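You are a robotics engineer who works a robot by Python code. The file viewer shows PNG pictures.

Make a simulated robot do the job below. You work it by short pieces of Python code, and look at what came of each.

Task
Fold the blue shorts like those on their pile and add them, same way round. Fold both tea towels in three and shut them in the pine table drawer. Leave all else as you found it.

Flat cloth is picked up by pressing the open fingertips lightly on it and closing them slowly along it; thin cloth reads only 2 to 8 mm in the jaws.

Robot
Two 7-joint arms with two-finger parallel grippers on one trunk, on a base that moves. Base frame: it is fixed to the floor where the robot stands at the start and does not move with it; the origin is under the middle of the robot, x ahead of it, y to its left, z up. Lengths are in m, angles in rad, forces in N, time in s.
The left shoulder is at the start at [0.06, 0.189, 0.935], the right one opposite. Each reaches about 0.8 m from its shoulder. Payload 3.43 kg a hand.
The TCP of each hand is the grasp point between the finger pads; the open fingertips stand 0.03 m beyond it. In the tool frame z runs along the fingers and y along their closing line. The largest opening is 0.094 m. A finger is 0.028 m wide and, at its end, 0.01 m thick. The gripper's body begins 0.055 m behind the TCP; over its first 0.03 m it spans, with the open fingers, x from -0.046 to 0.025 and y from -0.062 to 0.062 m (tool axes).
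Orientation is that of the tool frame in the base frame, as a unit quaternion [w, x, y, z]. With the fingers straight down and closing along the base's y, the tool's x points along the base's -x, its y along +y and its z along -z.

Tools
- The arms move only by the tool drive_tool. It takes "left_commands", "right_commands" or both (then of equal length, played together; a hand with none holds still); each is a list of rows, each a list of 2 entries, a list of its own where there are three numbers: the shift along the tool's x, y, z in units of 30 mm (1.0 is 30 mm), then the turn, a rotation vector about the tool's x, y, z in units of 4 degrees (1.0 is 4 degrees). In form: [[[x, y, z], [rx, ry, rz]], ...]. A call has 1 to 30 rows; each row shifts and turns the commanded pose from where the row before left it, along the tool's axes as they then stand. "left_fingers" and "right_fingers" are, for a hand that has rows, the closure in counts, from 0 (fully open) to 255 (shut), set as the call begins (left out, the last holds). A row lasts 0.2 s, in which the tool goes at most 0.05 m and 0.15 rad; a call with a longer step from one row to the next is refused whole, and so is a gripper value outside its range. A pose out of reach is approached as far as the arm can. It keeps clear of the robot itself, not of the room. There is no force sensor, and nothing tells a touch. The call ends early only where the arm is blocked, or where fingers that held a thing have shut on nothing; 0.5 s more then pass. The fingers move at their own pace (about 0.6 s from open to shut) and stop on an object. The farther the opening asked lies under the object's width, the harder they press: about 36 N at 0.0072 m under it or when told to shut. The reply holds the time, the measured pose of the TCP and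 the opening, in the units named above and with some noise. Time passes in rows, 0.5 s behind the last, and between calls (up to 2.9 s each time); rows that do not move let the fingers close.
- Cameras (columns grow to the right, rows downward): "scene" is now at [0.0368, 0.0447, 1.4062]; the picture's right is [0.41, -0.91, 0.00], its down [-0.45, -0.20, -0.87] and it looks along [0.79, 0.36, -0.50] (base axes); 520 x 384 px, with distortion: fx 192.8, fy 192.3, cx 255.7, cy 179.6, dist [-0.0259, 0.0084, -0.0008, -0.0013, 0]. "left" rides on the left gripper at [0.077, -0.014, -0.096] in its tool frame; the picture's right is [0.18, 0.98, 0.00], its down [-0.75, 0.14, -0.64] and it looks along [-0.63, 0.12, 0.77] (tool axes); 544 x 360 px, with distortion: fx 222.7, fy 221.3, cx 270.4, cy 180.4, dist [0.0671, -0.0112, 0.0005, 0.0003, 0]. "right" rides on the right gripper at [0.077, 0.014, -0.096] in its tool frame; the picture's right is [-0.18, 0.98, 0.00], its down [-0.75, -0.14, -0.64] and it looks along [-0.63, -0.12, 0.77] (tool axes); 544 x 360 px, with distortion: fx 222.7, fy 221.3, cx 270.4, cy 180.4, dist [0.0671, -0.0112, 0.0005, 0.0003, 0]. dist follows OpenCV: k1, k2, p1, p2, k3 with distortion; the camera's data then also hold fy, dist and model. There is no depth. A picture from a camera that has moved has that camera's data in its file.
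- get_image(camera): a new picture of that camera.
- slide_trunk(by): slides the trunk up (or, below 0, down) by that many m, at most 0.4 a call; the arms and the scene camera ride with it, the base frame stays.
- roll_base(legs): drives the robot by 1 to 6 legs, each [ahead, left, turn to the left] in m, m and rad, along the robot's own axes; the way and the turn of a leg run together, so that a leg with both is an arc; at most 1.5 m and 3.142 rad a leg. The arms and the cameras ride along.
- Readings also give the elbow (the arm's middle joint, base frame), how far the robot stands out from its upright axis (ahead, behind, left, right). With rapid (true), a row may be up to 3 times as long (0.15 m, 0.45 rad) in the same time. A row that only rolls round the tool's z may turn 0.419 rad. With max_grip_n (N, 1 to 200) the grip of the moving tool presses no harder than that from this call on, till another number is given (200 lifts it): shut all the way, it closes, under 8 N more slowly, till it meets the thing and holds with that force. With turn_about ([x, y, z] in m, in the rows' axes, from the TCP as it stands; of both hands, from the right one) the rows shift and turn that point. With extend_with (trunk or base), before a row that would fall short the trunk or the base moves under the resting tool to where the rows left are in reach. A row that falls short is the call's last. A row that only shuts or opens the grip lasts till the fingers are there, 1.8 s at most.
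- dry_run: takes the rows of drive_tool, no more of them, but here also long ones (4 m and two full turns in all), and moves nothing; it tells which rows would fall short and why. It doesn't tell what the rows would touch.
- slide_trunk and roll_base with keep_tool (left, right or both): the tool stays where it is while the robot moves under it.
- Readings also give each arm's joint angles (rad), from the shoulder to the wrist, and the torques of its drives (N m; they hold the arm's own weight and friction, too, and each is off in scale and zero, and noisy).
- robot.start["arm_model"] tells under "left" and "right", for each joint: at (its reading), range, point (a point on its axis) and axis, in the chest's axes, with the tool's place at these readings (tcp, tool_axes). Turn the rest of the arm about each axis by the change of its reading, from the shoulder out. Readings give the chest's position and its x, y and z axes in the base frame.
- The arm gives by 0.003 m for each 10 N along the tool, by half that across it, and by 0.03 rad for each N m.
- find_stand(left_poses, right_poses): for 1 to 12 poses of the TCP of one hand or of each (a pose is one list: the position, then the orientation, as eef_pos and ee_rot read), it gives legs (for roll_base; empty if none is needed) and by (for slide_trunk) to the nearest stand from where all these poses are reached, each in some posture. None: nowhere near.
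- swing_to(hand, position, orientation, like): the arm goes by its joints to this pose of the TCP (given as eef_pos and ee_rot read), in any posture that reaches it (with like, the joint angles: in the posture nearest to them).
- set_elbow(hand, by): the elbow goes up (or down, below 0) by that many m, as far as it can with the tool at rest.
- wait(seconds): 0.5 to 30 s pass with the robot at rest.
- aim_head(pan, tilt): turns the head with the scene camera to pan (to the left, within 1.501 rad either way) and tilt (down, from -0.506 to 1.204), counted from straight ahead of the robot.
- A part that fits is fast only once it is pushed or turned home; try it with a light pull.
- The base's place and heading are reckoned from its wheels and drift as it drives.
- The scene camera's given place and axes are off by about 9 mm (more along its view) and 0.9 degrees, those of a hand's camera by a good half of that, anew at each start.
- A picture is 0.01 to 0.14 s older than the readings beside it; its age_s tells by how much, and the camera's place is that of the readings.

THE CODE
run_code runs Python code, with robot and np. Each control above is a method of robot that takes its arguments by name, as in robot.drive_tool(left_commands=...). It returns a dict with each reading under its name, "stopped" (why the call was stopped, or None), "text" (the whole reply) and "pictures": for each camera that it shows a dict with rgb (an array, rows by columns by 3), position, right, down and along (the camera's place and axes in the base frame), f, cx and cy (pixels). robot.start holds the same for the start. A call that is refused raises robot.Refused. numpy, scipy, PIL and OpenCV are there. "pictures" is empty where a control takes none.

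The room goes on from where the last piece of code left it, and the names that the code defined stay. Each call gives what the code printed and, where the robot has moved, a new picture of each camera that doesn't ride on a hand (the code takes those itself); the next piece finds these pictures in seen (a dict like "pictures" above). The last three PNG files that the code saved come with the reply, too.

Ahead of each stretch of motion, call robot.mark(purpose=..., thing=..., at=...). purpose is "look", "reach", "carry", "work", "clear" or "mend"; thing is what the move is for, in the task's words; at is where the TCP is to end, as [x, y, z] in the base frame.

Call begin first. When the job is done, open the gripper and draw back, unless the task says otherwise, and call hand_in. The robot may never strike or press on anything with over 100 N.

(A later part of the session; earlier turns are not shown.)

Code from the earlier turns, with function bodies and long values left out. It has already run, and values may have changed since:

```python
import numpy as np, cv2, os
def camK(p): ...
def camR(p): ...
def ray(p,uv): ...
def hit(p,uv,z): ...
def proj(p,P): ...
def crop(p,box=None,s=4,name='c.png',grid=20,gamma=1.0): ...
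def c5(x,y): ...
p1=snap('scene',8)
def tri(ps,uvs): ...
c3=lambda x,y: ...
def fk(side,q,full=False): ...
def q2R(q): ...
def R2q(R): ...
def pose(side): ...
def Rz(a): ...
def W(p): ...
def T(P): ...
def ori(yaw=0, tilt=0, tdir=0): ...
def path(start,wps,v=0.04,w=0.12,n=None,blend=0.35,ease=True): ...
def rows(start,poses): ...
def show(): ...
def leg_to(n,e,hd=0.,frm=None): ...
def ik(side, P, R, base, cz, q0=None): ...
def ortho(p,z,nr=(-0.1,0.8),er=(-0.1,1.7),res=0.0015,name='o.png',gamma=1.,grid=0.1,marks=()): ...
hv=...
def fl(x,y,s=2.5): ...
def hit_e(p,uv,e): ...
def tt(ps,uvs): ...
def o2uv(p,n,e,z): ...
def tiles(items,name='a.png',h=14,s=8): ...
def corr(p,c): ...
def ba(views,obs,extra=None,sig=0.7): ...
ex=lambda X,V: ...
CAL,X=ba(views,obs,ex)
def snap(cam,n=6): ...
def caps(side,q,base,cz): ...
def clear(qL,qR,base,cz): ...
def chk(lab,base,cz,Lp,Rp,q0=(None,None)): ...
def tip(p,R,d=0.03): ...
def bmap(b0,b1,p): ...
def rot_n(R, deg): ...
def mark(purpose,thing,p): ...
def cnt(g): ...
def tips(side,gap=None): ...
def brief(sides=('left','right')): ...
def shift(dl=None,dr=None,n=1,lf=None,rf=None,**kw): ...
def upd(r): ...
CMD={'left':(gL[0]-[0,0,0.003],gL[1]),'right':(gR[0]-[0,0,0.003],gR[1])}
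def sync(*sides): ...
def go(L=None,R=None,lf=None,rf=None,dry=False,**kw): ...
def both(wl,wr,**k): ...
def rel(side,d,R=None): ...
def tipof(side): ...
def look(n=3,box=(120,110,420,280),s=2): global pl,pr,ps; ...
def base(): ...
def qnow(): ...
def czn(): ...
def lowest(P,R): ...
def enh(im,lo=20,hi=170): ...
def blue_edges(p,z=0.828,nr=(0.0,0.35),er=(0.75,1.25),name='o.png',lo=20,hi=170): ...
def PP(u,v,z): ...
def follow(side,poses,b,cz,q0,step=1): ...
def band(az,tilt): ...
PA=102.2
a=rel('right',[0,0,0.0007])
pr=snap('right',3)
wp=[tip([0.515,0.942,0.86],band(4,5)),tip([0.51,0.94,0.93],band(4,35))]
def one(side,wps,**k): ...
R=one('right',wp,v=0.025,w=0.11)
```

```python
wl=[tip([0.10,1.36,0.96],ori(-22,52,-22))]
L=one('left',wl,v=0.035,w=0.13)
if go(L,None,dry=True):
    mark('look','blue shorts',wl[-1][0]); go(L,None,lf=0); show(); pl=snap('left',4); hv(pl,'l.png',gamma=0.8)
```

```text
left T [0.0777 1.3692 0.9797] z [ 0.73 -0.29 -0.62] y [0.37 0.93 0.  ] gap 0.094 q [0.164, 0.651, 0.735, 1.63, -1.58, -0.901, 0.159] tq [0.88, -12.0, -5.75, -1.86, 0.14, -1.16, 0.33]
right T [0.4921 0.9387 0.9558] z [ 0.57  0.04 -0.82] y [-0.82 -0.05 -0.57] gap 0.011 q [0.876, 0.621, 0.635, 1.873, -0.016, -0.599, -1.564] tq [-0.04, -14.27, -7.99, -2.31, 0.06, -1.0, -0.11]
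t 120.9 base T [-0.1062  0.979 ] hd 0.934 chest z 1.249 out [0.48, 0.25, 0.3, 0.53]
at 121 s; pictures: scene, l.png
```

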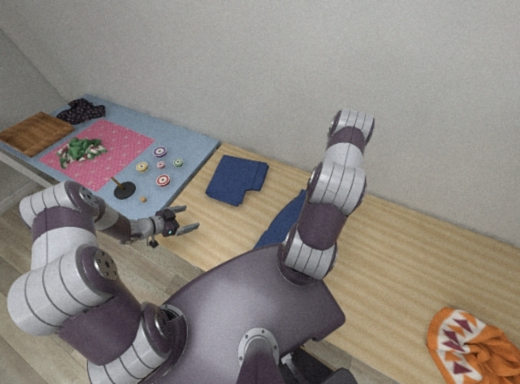

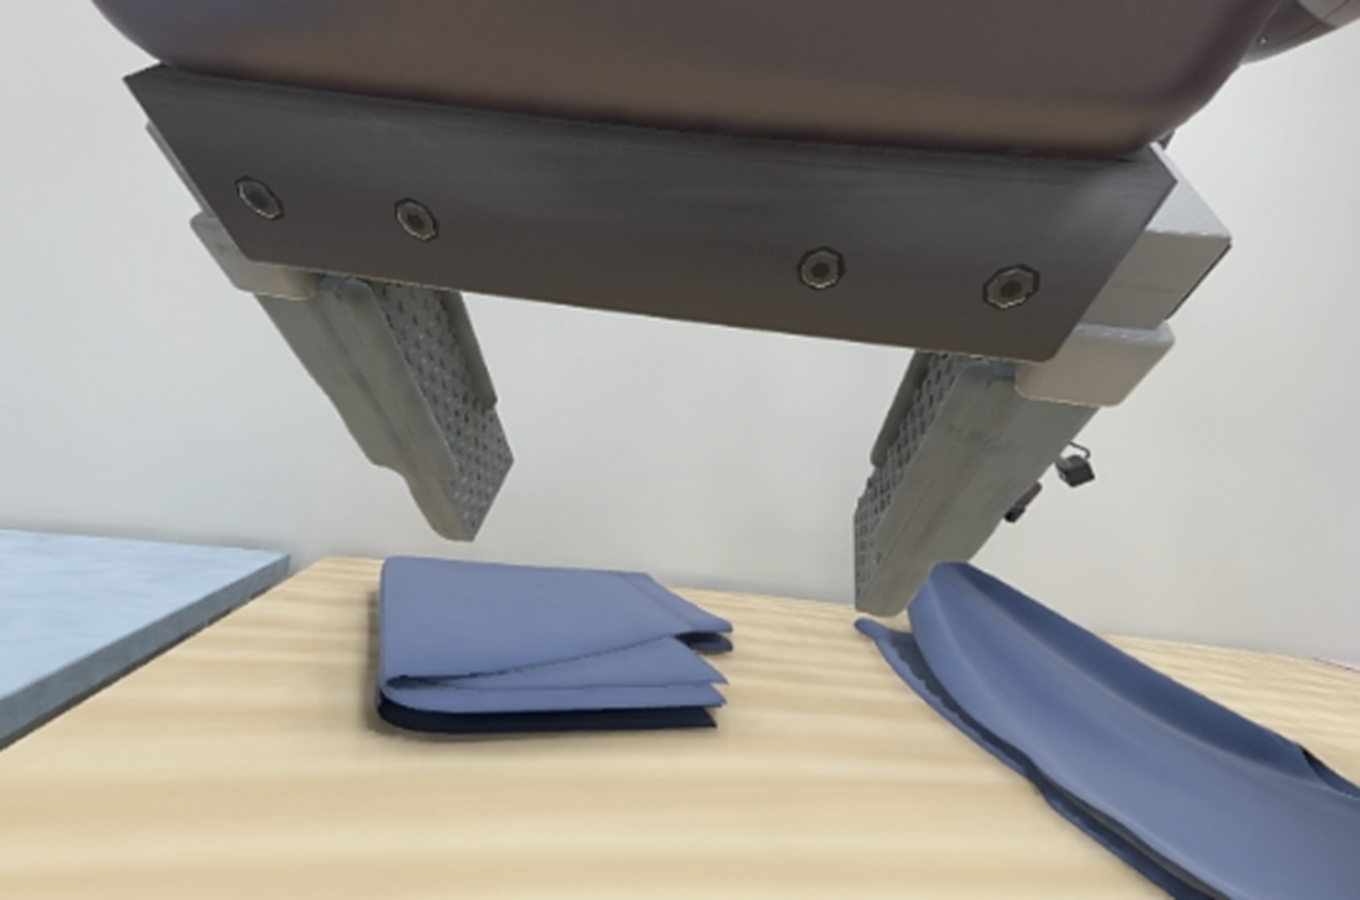

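```python
wp=[tip([0.516,0.942,0.86],band(4,5)),tip([0.515,0.942,0.832],band(4,0))]
mark('mend','blue shorts',wp[-1][0]); go(None,one('right',wp,v=0.028,w=0.12))
go(None,[CMD['right']]*3+[tip([0.51,0.942,0.85],band(4,0)),tip([0.497,0.94,0.862],band(4,0))],rf=cnt(0.078)); brief(['right'])
pr=snap('right',4); blue_edges(pr,0.83,(0.35,0.65),(0.75,1.1),'b.png'); pl=snap('left',3); hv(pl,'l.png',gamma=0.8)
```

```text
right tcp [0.4971 0.941  0.8929] lowest tip z 0.8628 gap 0.0776 tq [-0.1, -16.54, -8.55, -2.63, 0.02, 0.02, -0.07]
at 125 s; pictures: scene, b.png, l.png
```

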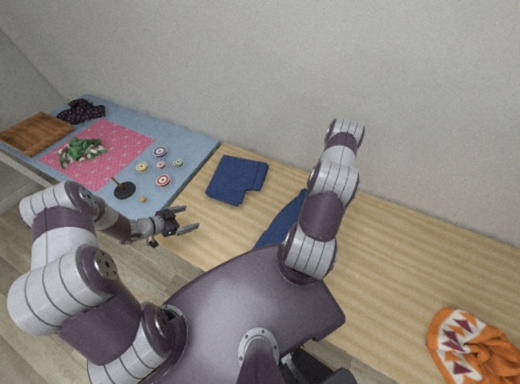

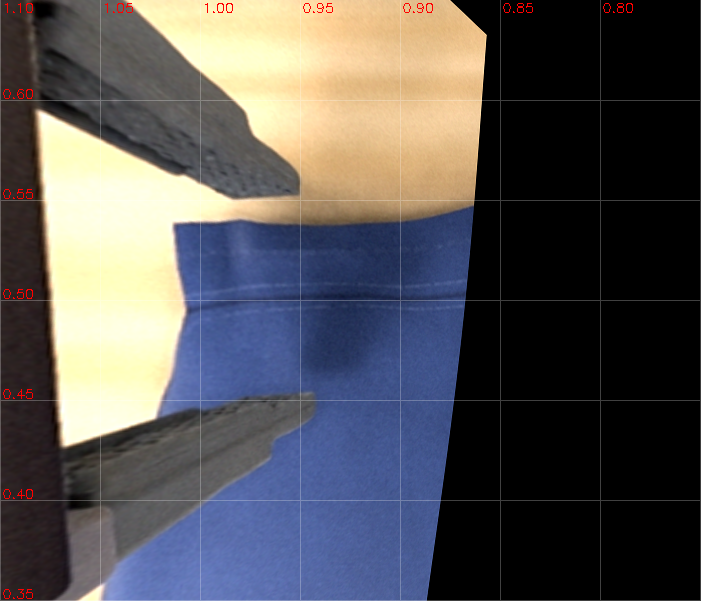

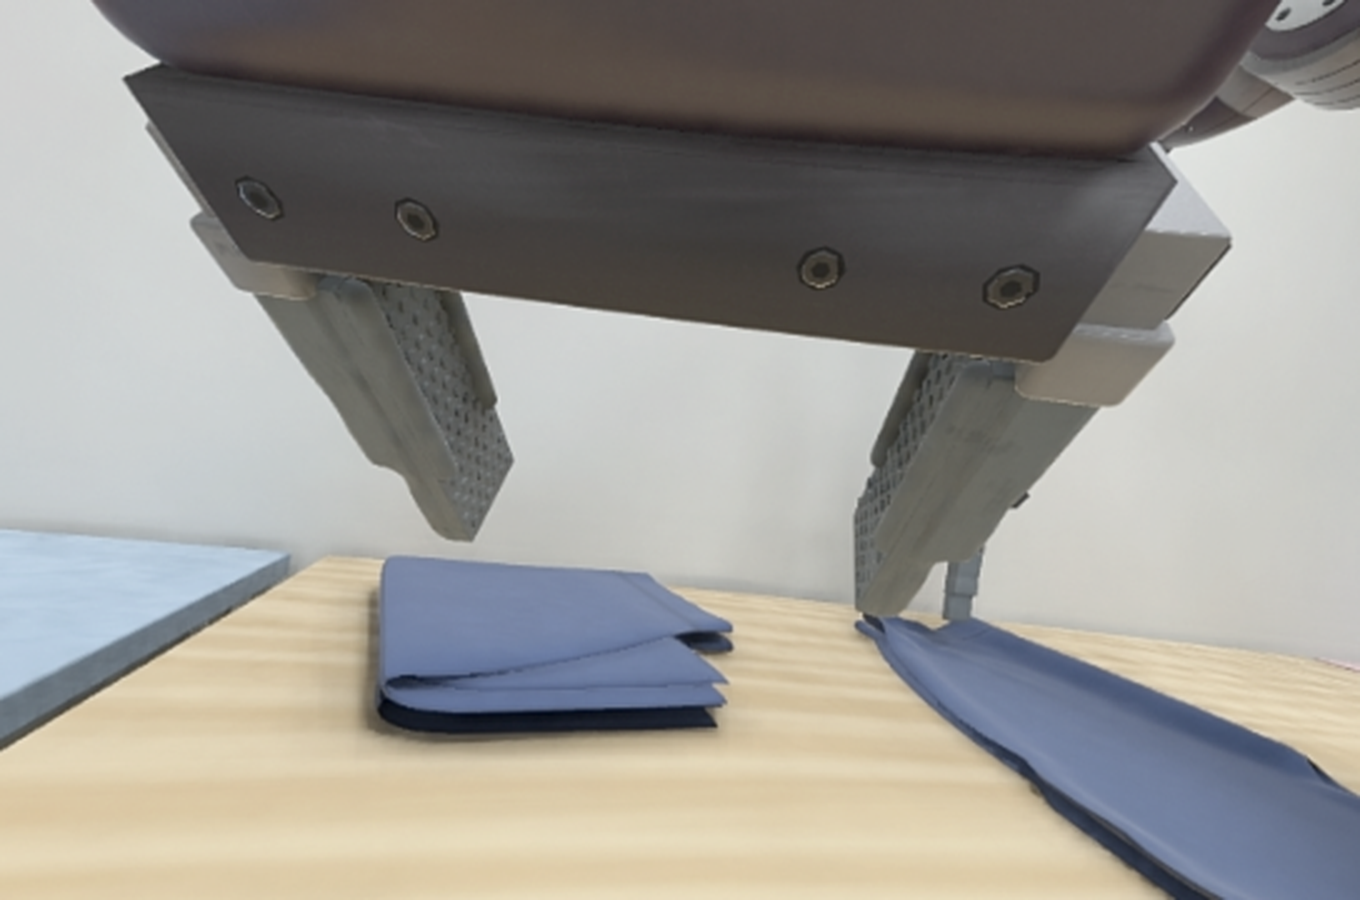

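```python
Rg=band(3,0)
R=one('right',[tip([0.481,0.941,0.845],Rg),tip([0.480,0.941,0.832],Rg)],v=0.02)+[tip([0.480,0.941,z],Rg) for z in (0.828,0.8255,0.823,0.821,0.820)]
mark('reach','blue shorts',R[-1][0]); go(None,R); brief(['right'])
mark('work','blue shorts',R[-1][0]); go(None,[CMD['right']]*4,rf=255,max_grip_n=7.8); brief(['right']); pr=snap('right',2); hv(pr,'b.png',gamma=0.7)
go(None,[CMD['right']]*4,rf=255,max_grip_n=32); brief(['right']); pr=snap('right',3); hv(pr,'r.png',gamma=0.7)
```

```text
right off aim by [0.     0.0005 0.0058]
right tcp [0.48   0.9415 0.8558] lowest tip z 0.8255 gap 0.0774 tq [-0.53, -11.58, -5.43, -2.26, 0.0, -0.38, -0.06]
right off aim by [0.0018 0.0011 0.0062]
right tcp [0.4818 0.9421 0.8562] lowest tip z 0.8260 gap 0.0264 tq [-0.06, -10.44, -3.65, 0.01, 0.05, 0.4, -0.08]
right off aim by [-0.0006  0.0004  0.0061]
right tcp [0.4794 0.9414 0.8561] lowest tip z 0.8261 gap 0.008 tq [-0.64, -11.98, -5.07, -1.77, 0.05, -0.57, -0.09]
at 133 s; pictures: scene, b.png, r.png
```

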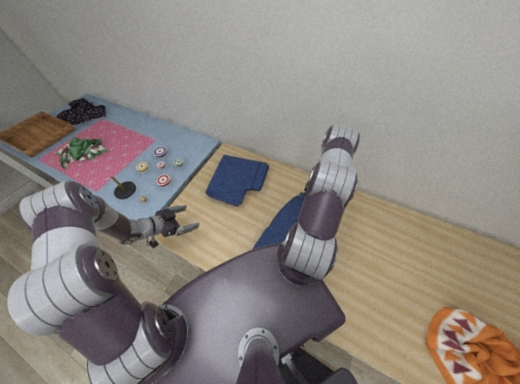

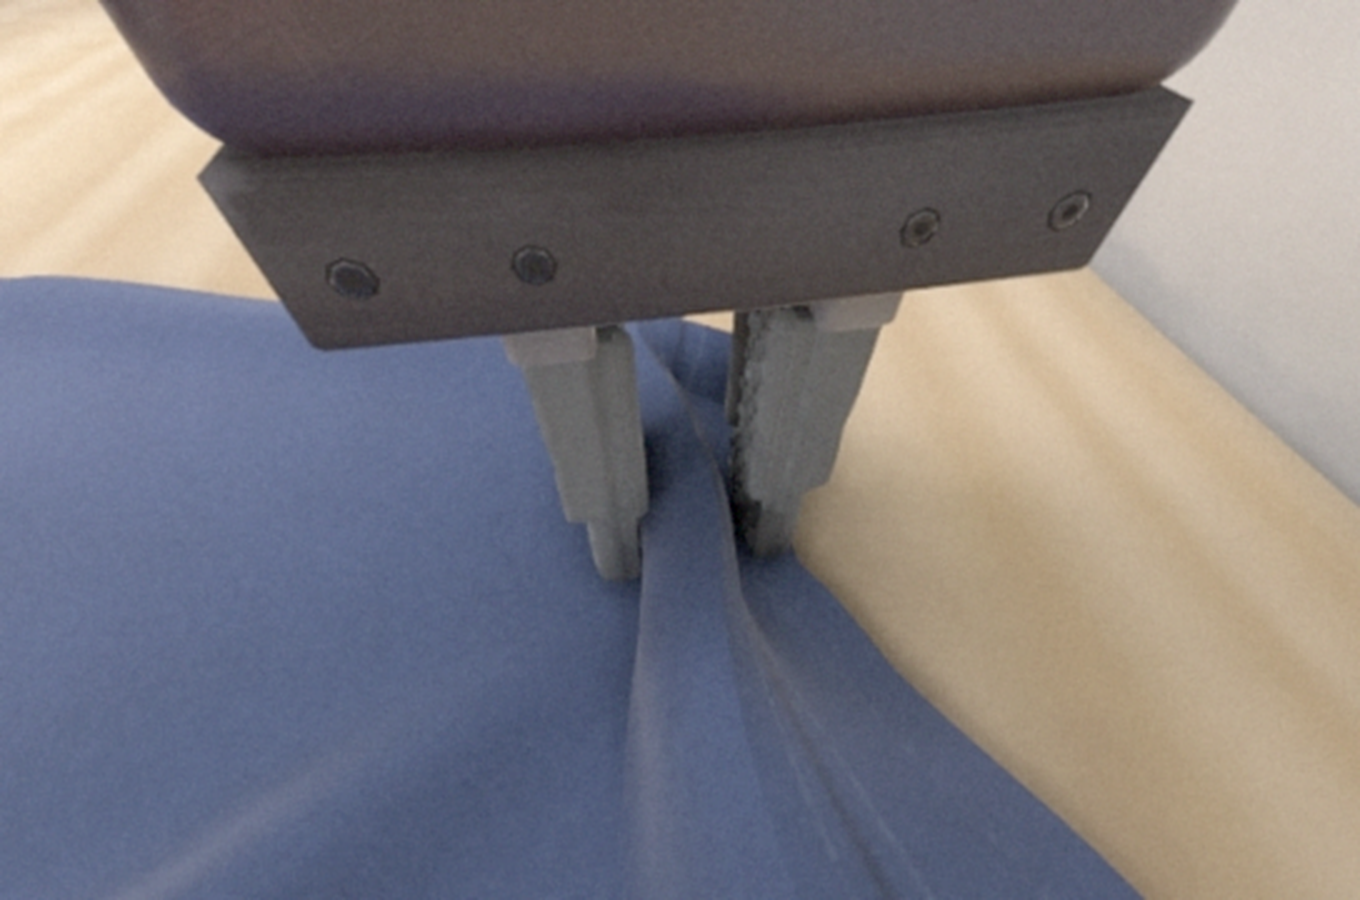

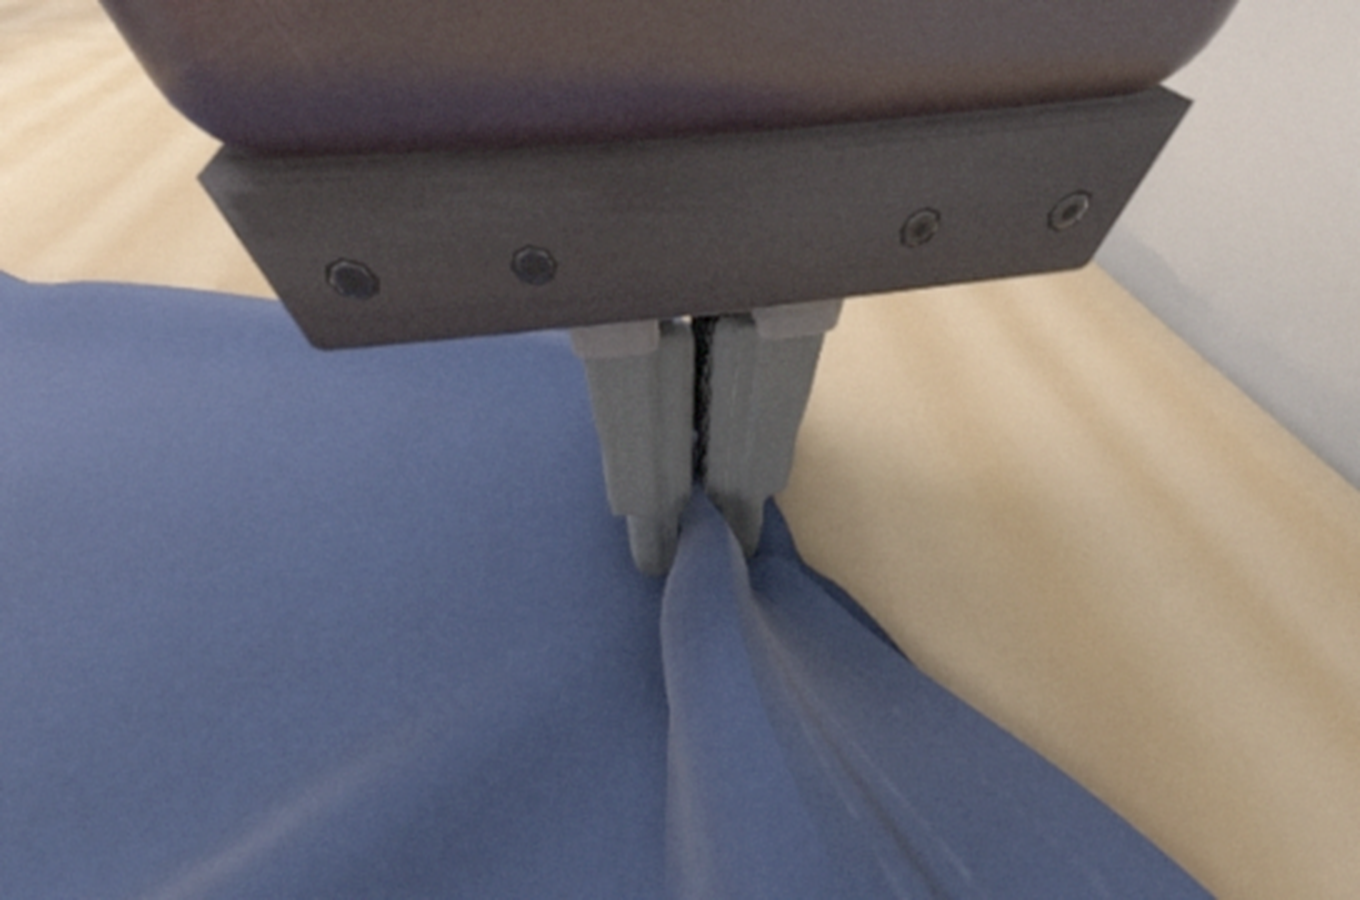

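```python
wp=[tip([0.481,0.941,0.87],band(3,8)),tip([0.49,0.94,0.95],band(4,42)),tip([0.50,0.94,1.03],band(12,62))]
R=one('right',wp,v=0.03,w=0.12)
if go(None,R,dry=True):
    mark('carry','blue shorts',wp[-1][0]); go(None,R,max_grip_n=36); show(); look(box=(160,120,420,290))
```

```text
left T [0.0776 1.3693 0.9795] z [ 0.73 -0.29 -0.62] y [ 0.37  0.93 -0.  ] gap 0.094 q [0.164, 0.653, 0.735, 1.63, -1.58, -0.901, 0.161] tq [0.64, -12.48, -5.65, -1.38, 0.2, -1.15, 0.24]
right T [0.473  0.935  1.0457] z [ 0.86  0.18 -0.47] y [-0.46 -0.09 -0.88] gap 0.0076 q [1.005, 0.372, 0.867, 2.049, -0.26, -1.222, -1.609] tq [0.18, -11.45, -7.4, -2.18, -0.01, -1.66, -0.11]
t 136.1 base T [-0.1062  0.979 ] hd 0.934 chest z 1.249 out [0.48, 0.25, 0.3, 0.52]
at 137 s; pictures: scene, h.png, a.png
```

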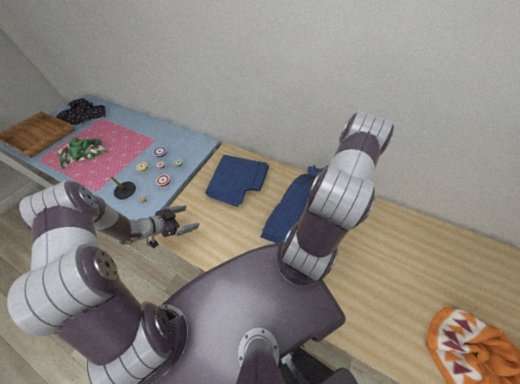

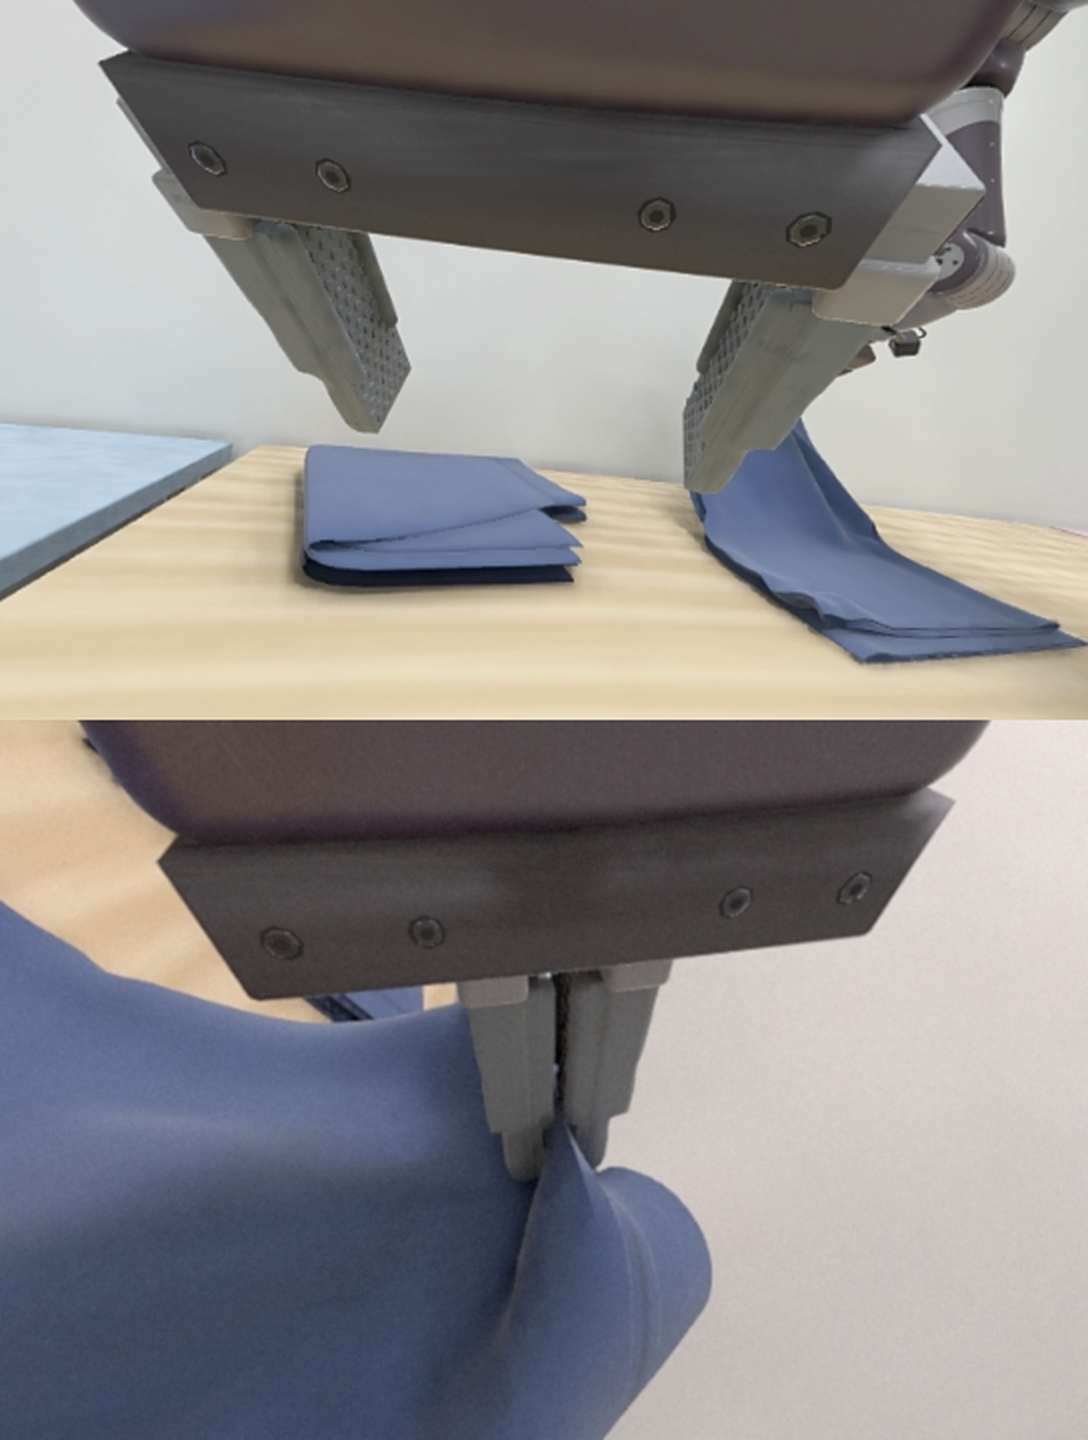

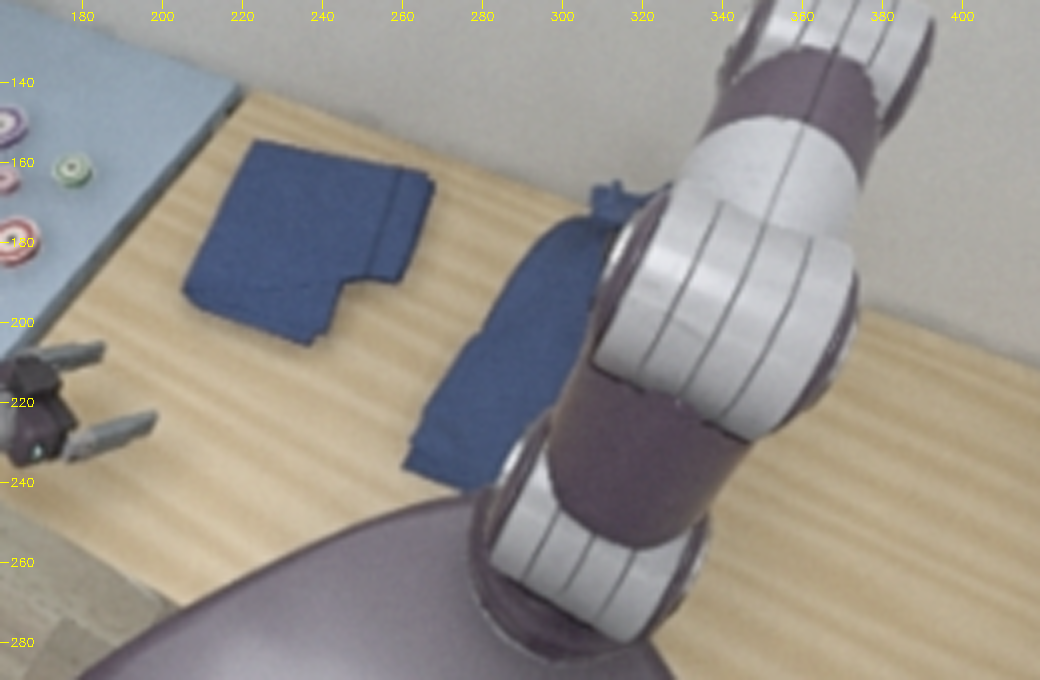

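```python
VG=0.122
wp=[tip([0.49,0.945,1.13],band(28,66)),tip([0.48,0.97,1.215],band(58,66)),tip(PP(-0.42,VG,1.25),band(PA,62))]
R=one('right',wp,v=0.03,w=0.10)
if go(None,R,dry=True):
    mark('carry','blue shorts',wp[-1][0]); go(None,R); show(); look(box=(160,100,420,270))
```

```text
left T [0.0777 1.369  0.9795] z [ 0.73 -0.29 -0.62] y [0.37 0.93 0.  ] gap 0.094 q [0.166, 0.651, 0.735, 1.63, -1.58, -0.901, 0.157] tq [0.49, -12.54, -5.86, -1.45, 0.16, -1.15, 0.31]
right T [0.508  1.0344 1.2649] z [-0.18  0.86 -0.47] y [ 0.1  -0.46 -0.88] gap 0.0076 q [1.054, 0.59, 0.117, 1.429, -2.155, -1.557, -0.651] tq [0.29, -15.78, -10.51, -5.81, 1.23, -1.09, -0.11]
t 140.8 base T [-0.1062  0.979 ] hd 0.934 chest z 1.2492 out [0.48, 0.25, 0.3, 0.65]
at 144 s; pictures: scene, h.png, a.png
```

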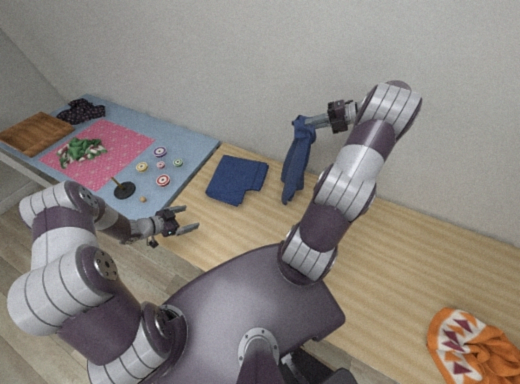

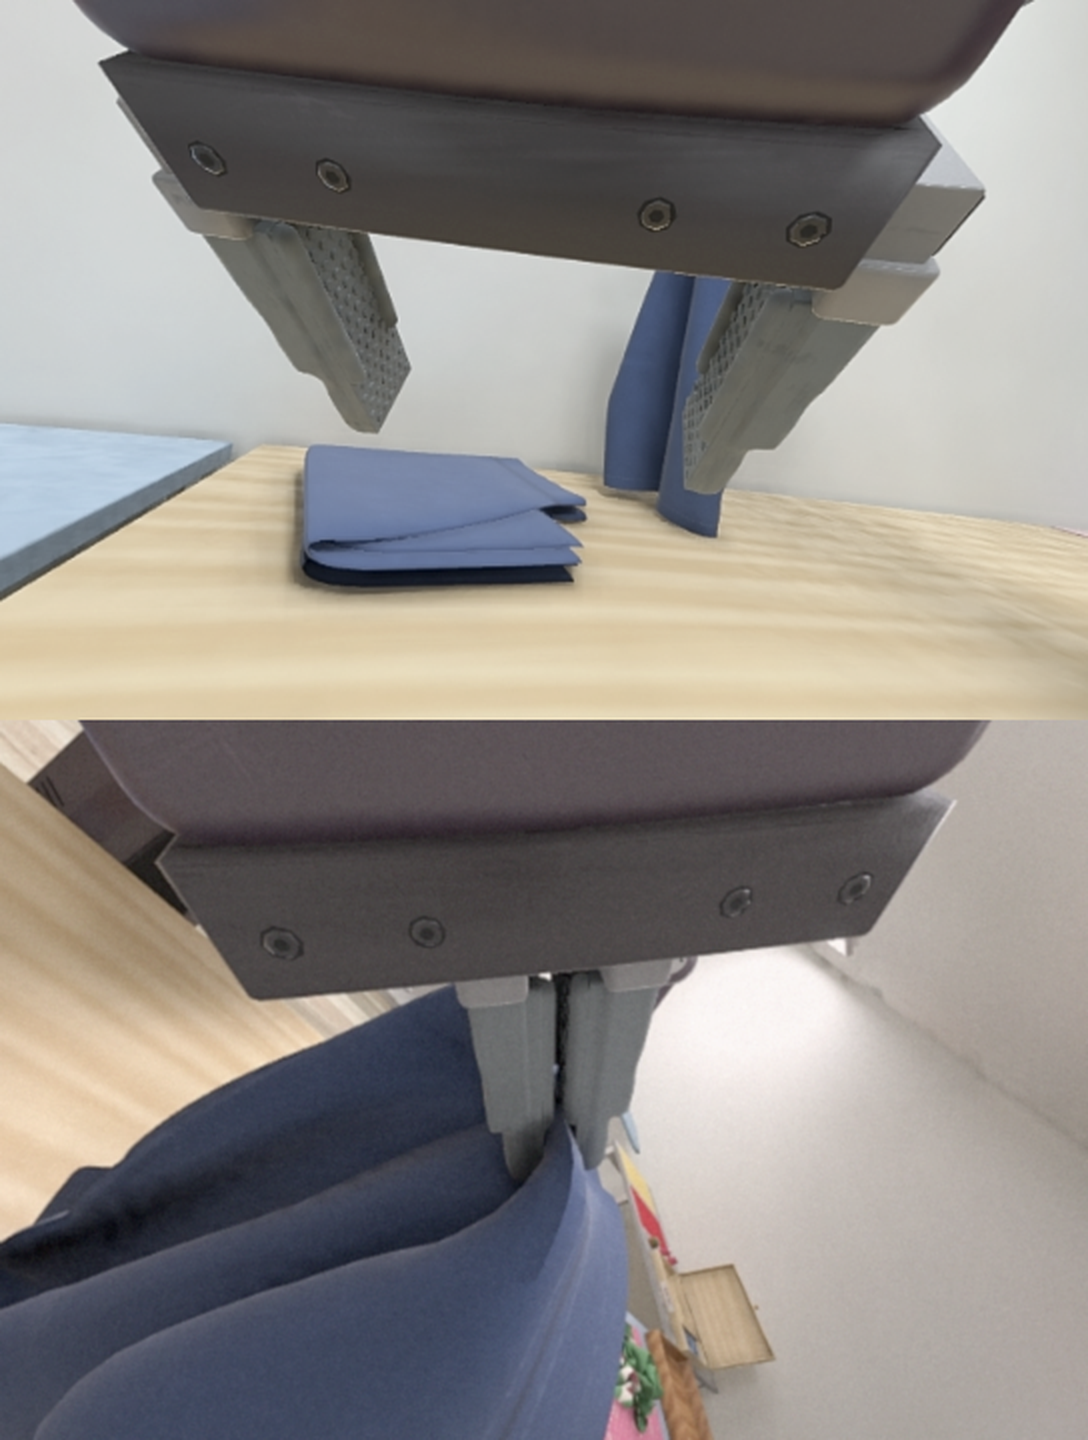

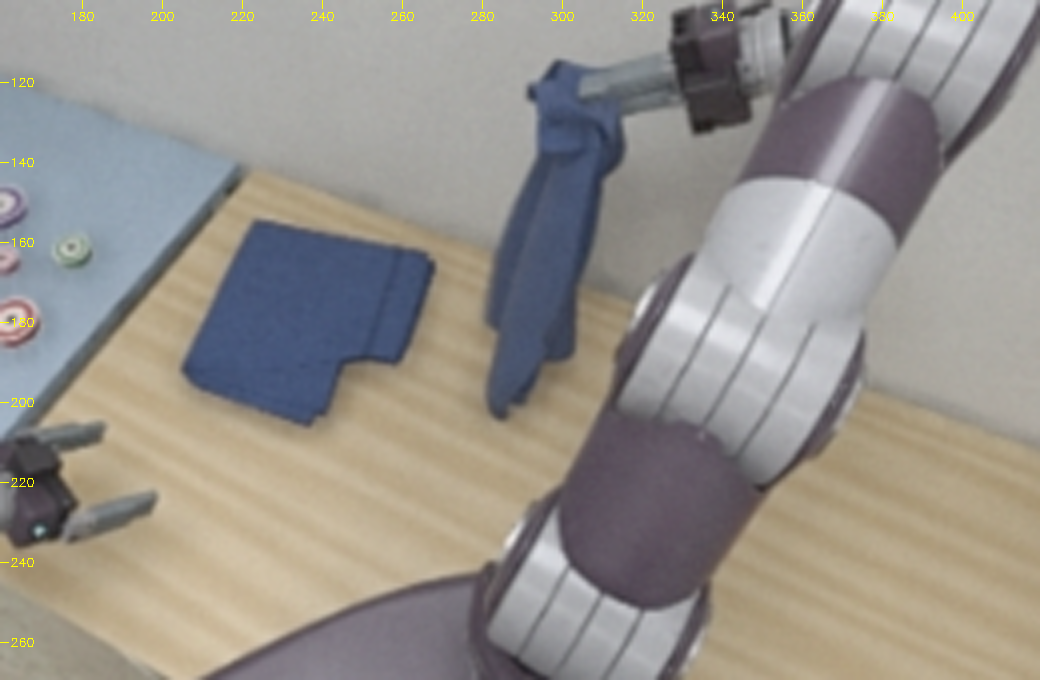

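```python
w1=[tip(PP(-0.55,VG,1.245),band(PA,48))]
w2=[tip(PP(-0.535,VG,1.20),band(PA,48)),tip(PP(-0.46,VG,1.135),band(PA,50)),tip(PP(-0.38,VG,1.075),band(PA,52)),tip(PP(-0.30,VG,1.03),band(PA,52))]
R=one('right',w1,v=0.025)+[w1[-1]]*2+path(w1[-1],w2,v=0.022)
if go(None,R,dry=True):
    mark('carry','blue shorts',w2[-1][0]); go(None,R); show(); look(box=(160,100,420,270))
```

```text
left T [0.0777 1.3692 0.9794] z [ 0.73 -0.29 -0.62] y [0.37 0.93 0.  ] gap 0.094 q [0.164, 0.649, 0.737, 1.632, -1.578, -0.901, 0.157] tq [0.66, -12.28, -5.65, -1.46, 0.09, -1.19, 0.26]
right T [0.482  1.1549 1.0489] z [-0.16  0.77 -0.62] y [ 0.13 -0.61 -0.79] gap 0.0076 q [0.744, 0.791, 0.368, 1.449, -1.962, -1.018, -0.934] tq [0.25, -17.63, -9.61, -3.75, 0.68, -1.05, -0.16]
t 149.3 base T [-0.1062  0.979 ] hd 0.934 chest z 1.2492 out [0.52, 0.25, 0.3, 0.54]
at 151 s; pictures: scene, h.png, a.png
```

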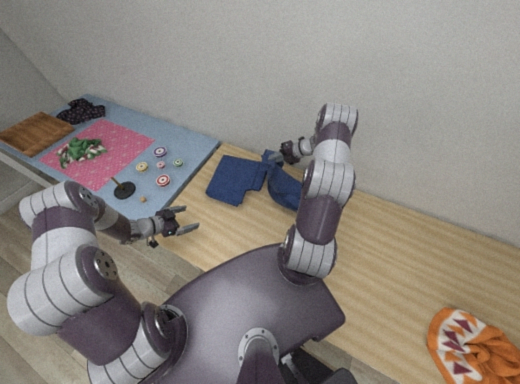

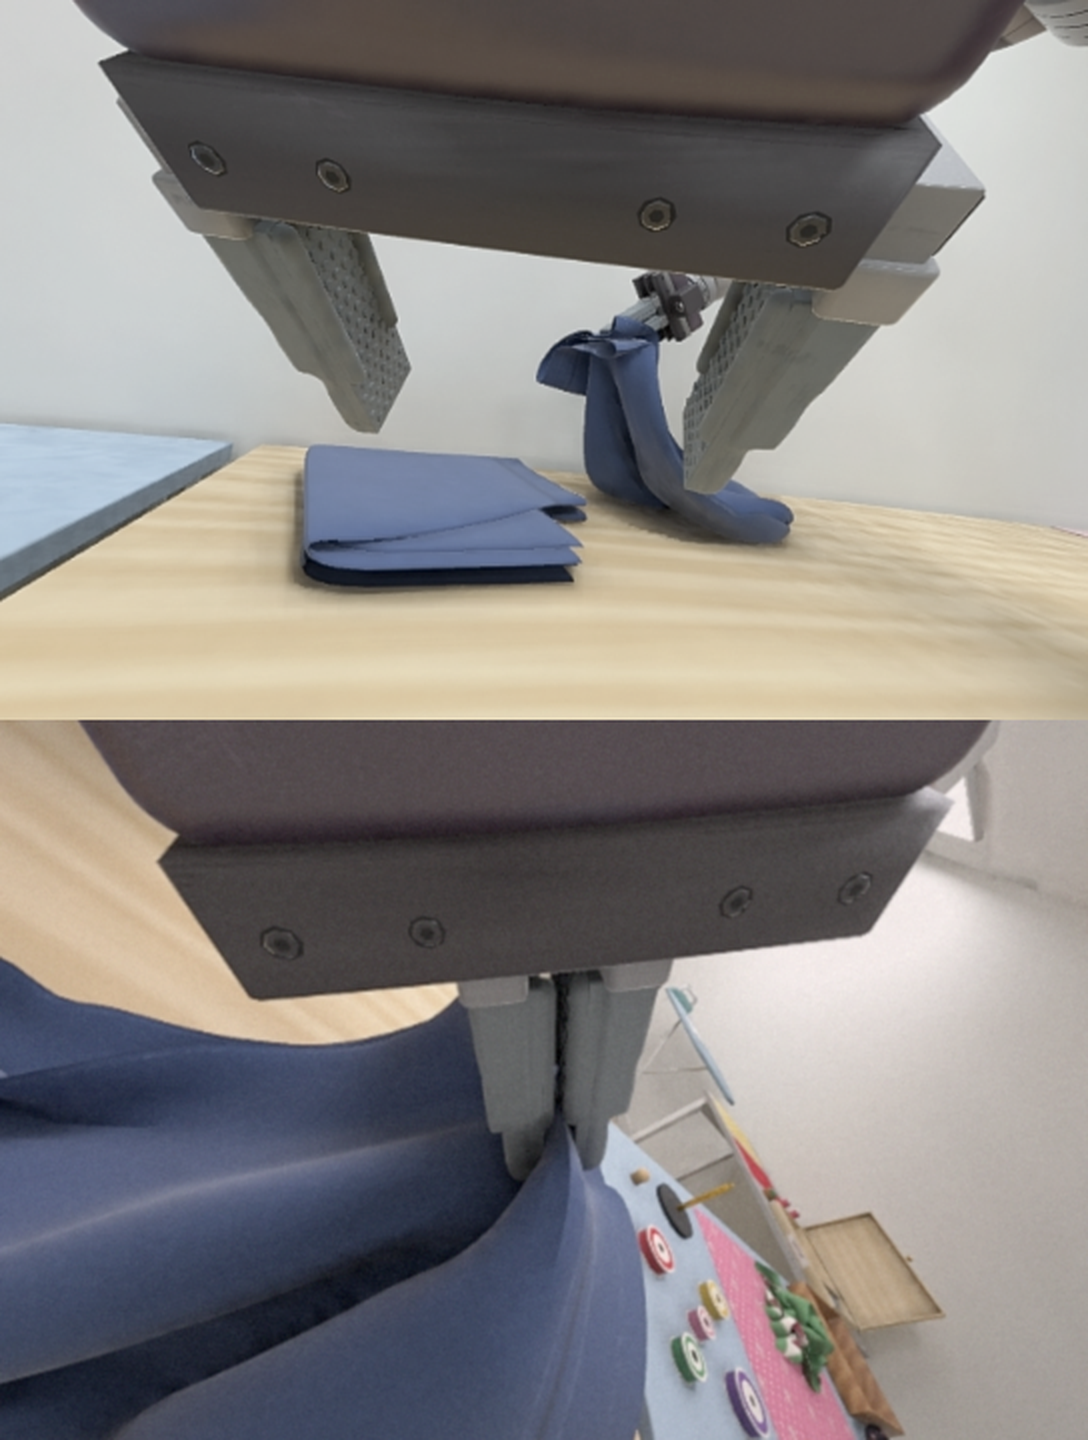

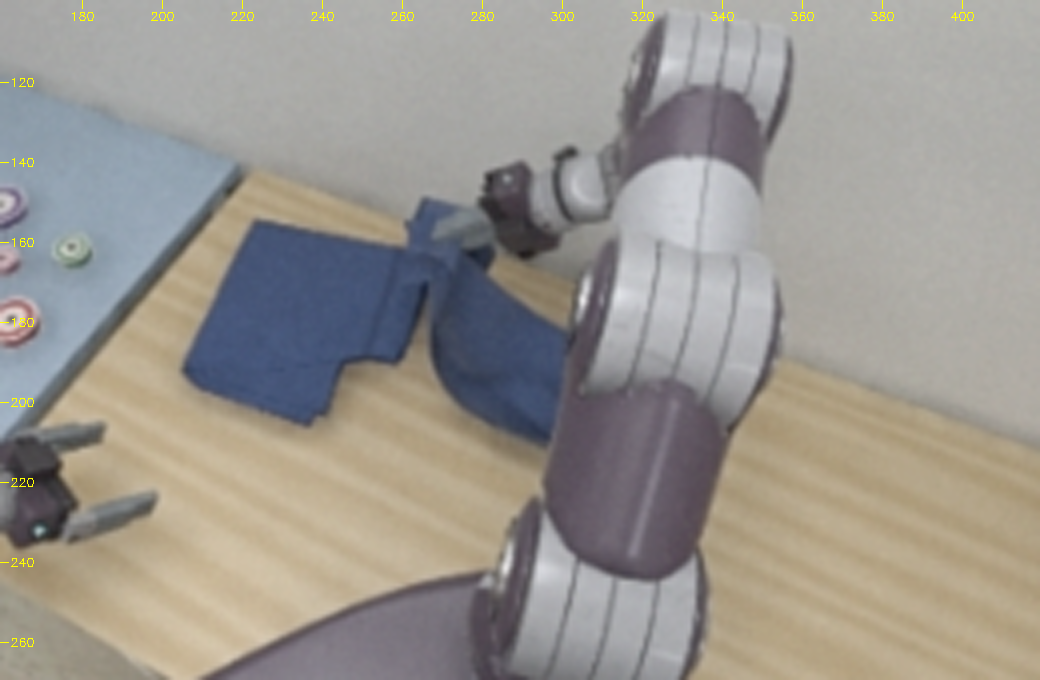

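```python
p1c=corr(p1,CAL['scene'])
print(T(hit(p1c,[c3(218,792),c3(193,1045),c3(218,712),c3(130,572),c3(297,525)],0)))
print(T(hit(p1c,[c3(193,1045)],0.0)))
b=base(); print(b)
def RB(p,b=None):   # robot frame -> table frame
    b=b or base(); return list(Rz(np.radians(b[2]))@np.array(p,float)+[b[0],b[1],0])
h=b[2]
wl=[tip(RB([0.38,0.25,1.0]),ori(h-35,40,h-35)),tip(RB([0.34,0.40,1.02]),ori(h-25,25,h-25))]
wr=[tip(PP(-0.36,VG,1.14),band(PA,52)),tip([0.47,1.11,1.25],band(85,48)),tip(RB([0.42,-0.08,1.27]),band(h,42))]
L,R=both(wl,wr,v=0.035,w=0.11); print(len(R),go(L,R,dry=True))
```

```text
[[-1.7716  1.6006  0.    ]
 [-1.7752  0.8932  0.    ]
 [-1.7911  1.9645  0.    ]
 [-2.1734  3.1398  0.    ]
 [-1.5376  3.1354  0.    ]]
[[-1.7752  0.8932  0.    ]]
(np.float64(-0.10617598291877121), np.float64(0.9790447694825977), np.float64(53.51425806521889))
DRY: right hand would fall short: row 16, 17, 18 (row 16: joint 5 at its end (1 is at the shoulder); short by 0.034 m and 0.07 rad; another posture of the arm reaches the last pose; with extend_with the robot looks for a place from which the rows are in reach)
18 False
at 151 s; pictures: scene
```

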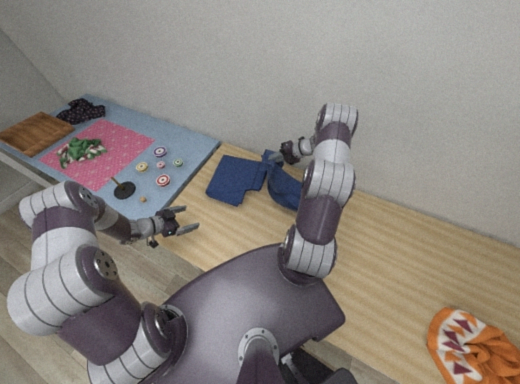

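```python
wr=[tip(PP(-0.36,VG,1.14),band(PA,58)),tip([0.46,1.12,1.24],band(85,68)),tip(RB([0.50,-0.13,1.27]),band(h,72))]
L,R=both(wl,wr,v=0.035,w=0.11)
if go(L,R,dry=True):
    mark('mend','blue shorts',wr[-1][0]); go(L,R); show()
    upd(robot.roll_base(legs=[leg_to(-0.62,0.98,0)])); upd(robot.aim_head(pan=0,tilt=0.95)); sync(); show(); print(tipof('right')); look(box=(140,100,400,290))
```

```text
left T [-0.2373  1.4848  1.0471] z [ 0.37  0.2  -0.91] y [-0.48  0.88 -0.  ] gap 0.094 q [0.927, 0.436, 0.349, 2.049, -2.009, -0.476, 0.71] tq [1.39, -11.13, -5.63, -2.27, 0.25, -0.55, 0.22]
right T [0.278  1.2817 1.2799] z [ 0.57  0.76 -0.31] y [-0.18 -0.25 -0.95] gap 0.0076 q [-0.271, -0.281, 0.595, 2.197, 0.428, -0.66, -1.829] tq [0.0, -7.38, -9.52, -6.4, -0.44, -1.76, -0.05]
t 154.9 base T [-0.1062  0.979 ] hd 0.934 chest z 1.249 out [0.5, 0.25, 0.5, 0.27]
left T [-0.3009  1.3833  1.0468] z [ 0.38 -0.18 -0.91] y [ 0.42  0.91 -0.  ] gap 0.094 q [0.929, 0.436, 0.351, 2.049, -2.007, -0.476, 0.709] tq [0.72, -10.96, -5.95, -2.29, 0.21, -0.61, 0.23]
right T [-0.1556  0.8489  1.2795] z [ 0.95  0.   -0.31] y [-0.31  0.   -0.95] gap 0.0076 q [-0.271, -0.281, 0.595, 2.197, 0.431, -0.663, -1.829] tq [-0.06, -7.83, -9.27, -6.41, -0.18, -1.72, -0.04]
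t 159.8 base T [-0.6273  0.9724] hd 0.008 chest z 1.2491 out [0.5, 0.25, 0.5, 0.27]
[-0.1271  0.8489  1.2701]
at 165 s; pictures: scene, h.png, a.png
```

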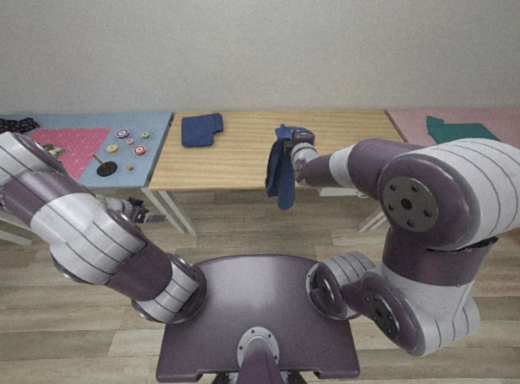

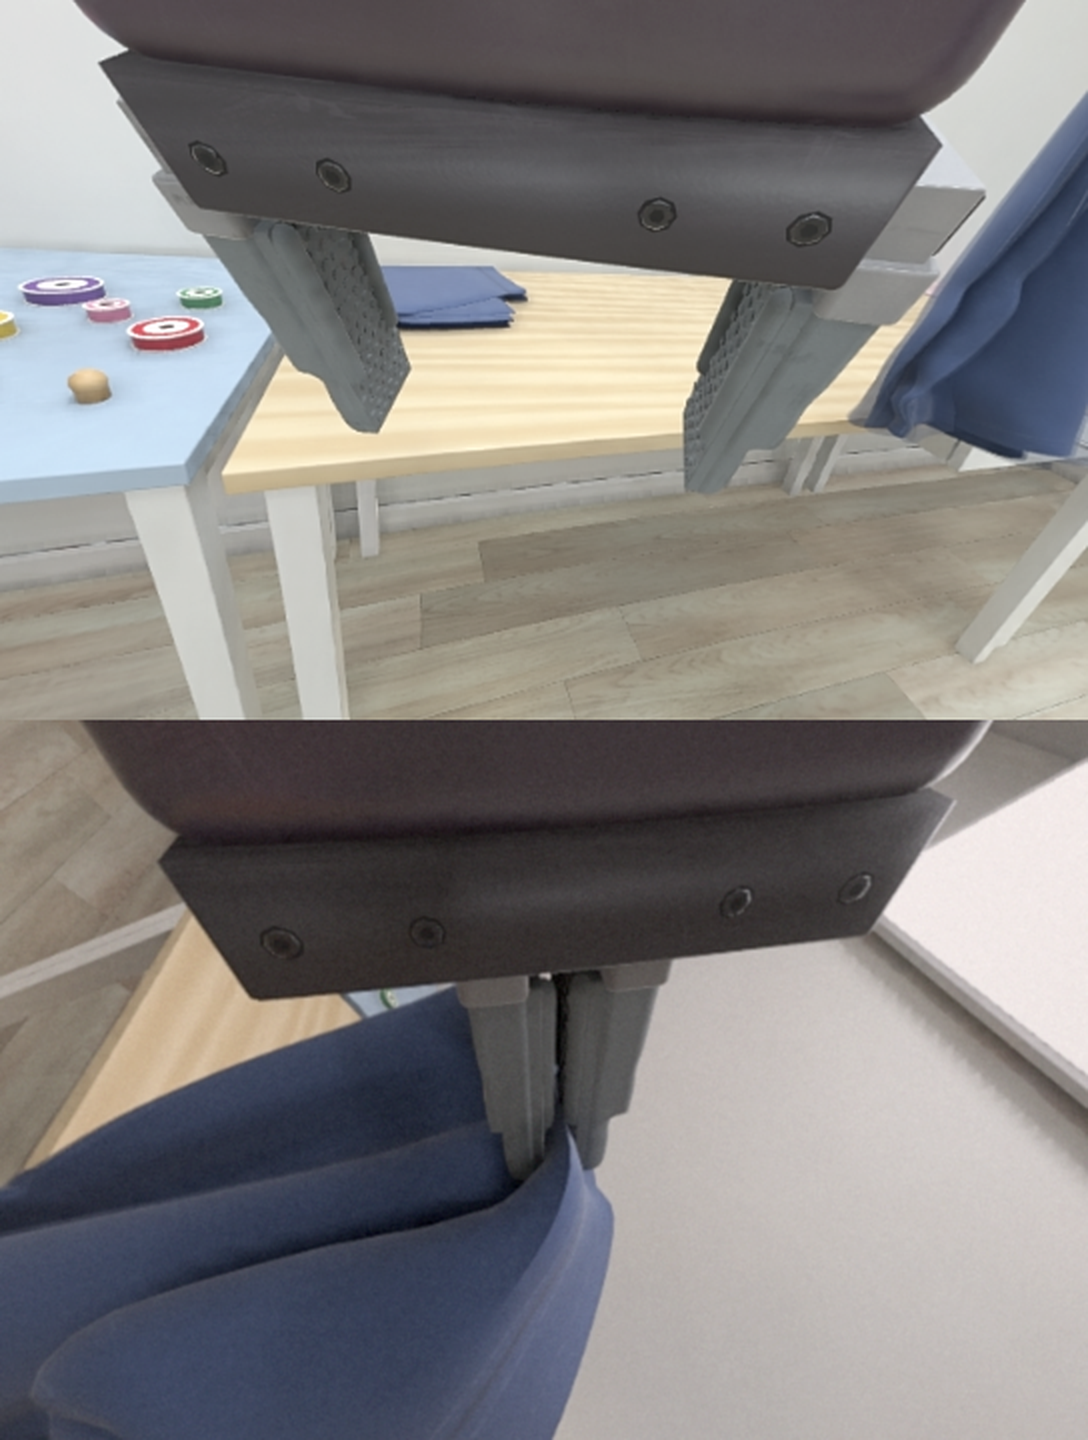

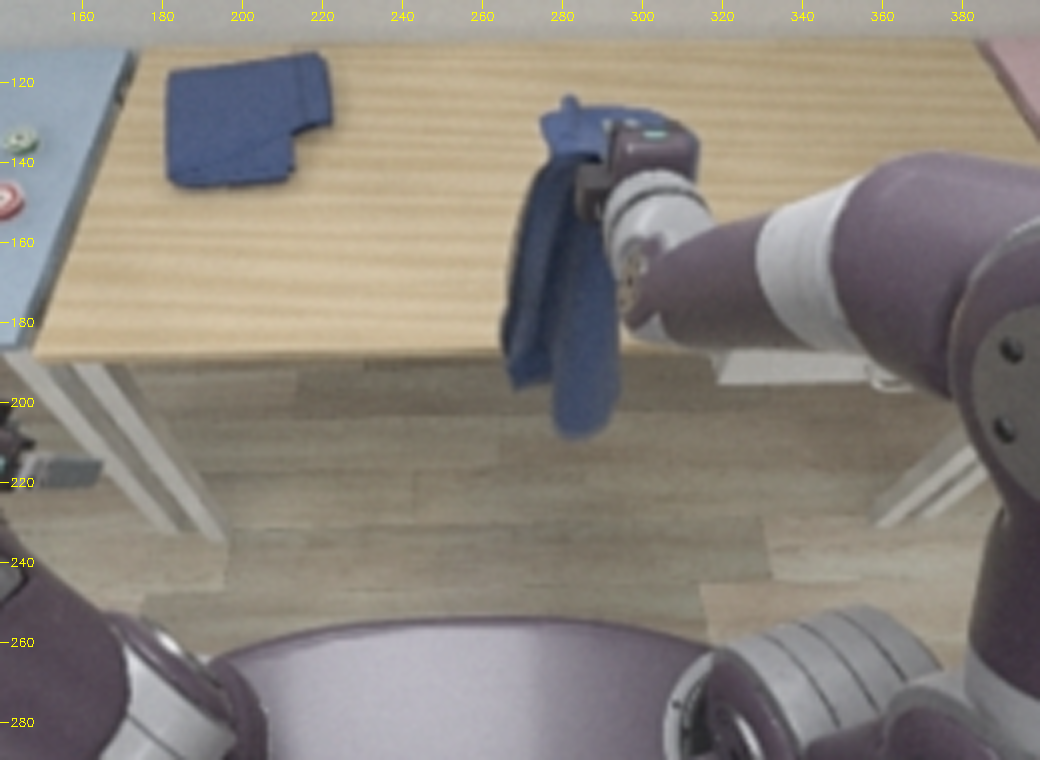

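```python
w=[tip([-0.13,0.87,1.05],band(0,62)),tip([-0.12,0.88,0.895],band(0,55))]
w2=[tip([-0.03,0.88,0.885],band(0,55)),tip([0.11,0.88,0.885],band(0,55))]
R=one('right',w,v=0.045)+path(w[-1],w2,v=0.02)
if go(None,R,dry=True):
    mark('mend','blue shorts',w2[-1][0]); go(None,R); show(); look(box=(180,110,400,260))
```

```text
left T [-0.3008  1.3836  1.0468] z [ 0.38 -0.18 -0.91] y [ 0.42  0.91 -0.  ] gap 0.094 q [0.93, 0.401, 0.422, 2.005, -2.014, -0.478, 0.716] tq [1.02, -11.05, -6.12, -2.32, 0.17, -0.6, 0.25]
right T [0.0853 0.8809 0.9026] z [ 0.82  0.   -0.57] y [-0.57 -0.   -0.82] gap 0.0076 q [-0.187, 1.403, 0.309, 0.819, 0.438, -0.379, -1.871] tq [0.21, -22.26, -11.8, -6.22, -0.18, -1.71, -0.02]
t 170.1 base T [-0.6273  0.9724] hd 0.008 chest z 1.2522 out [0.74, 0.25, 0.5, 0.26]
at 173 s; pictures: scene, h.png, a.png
```

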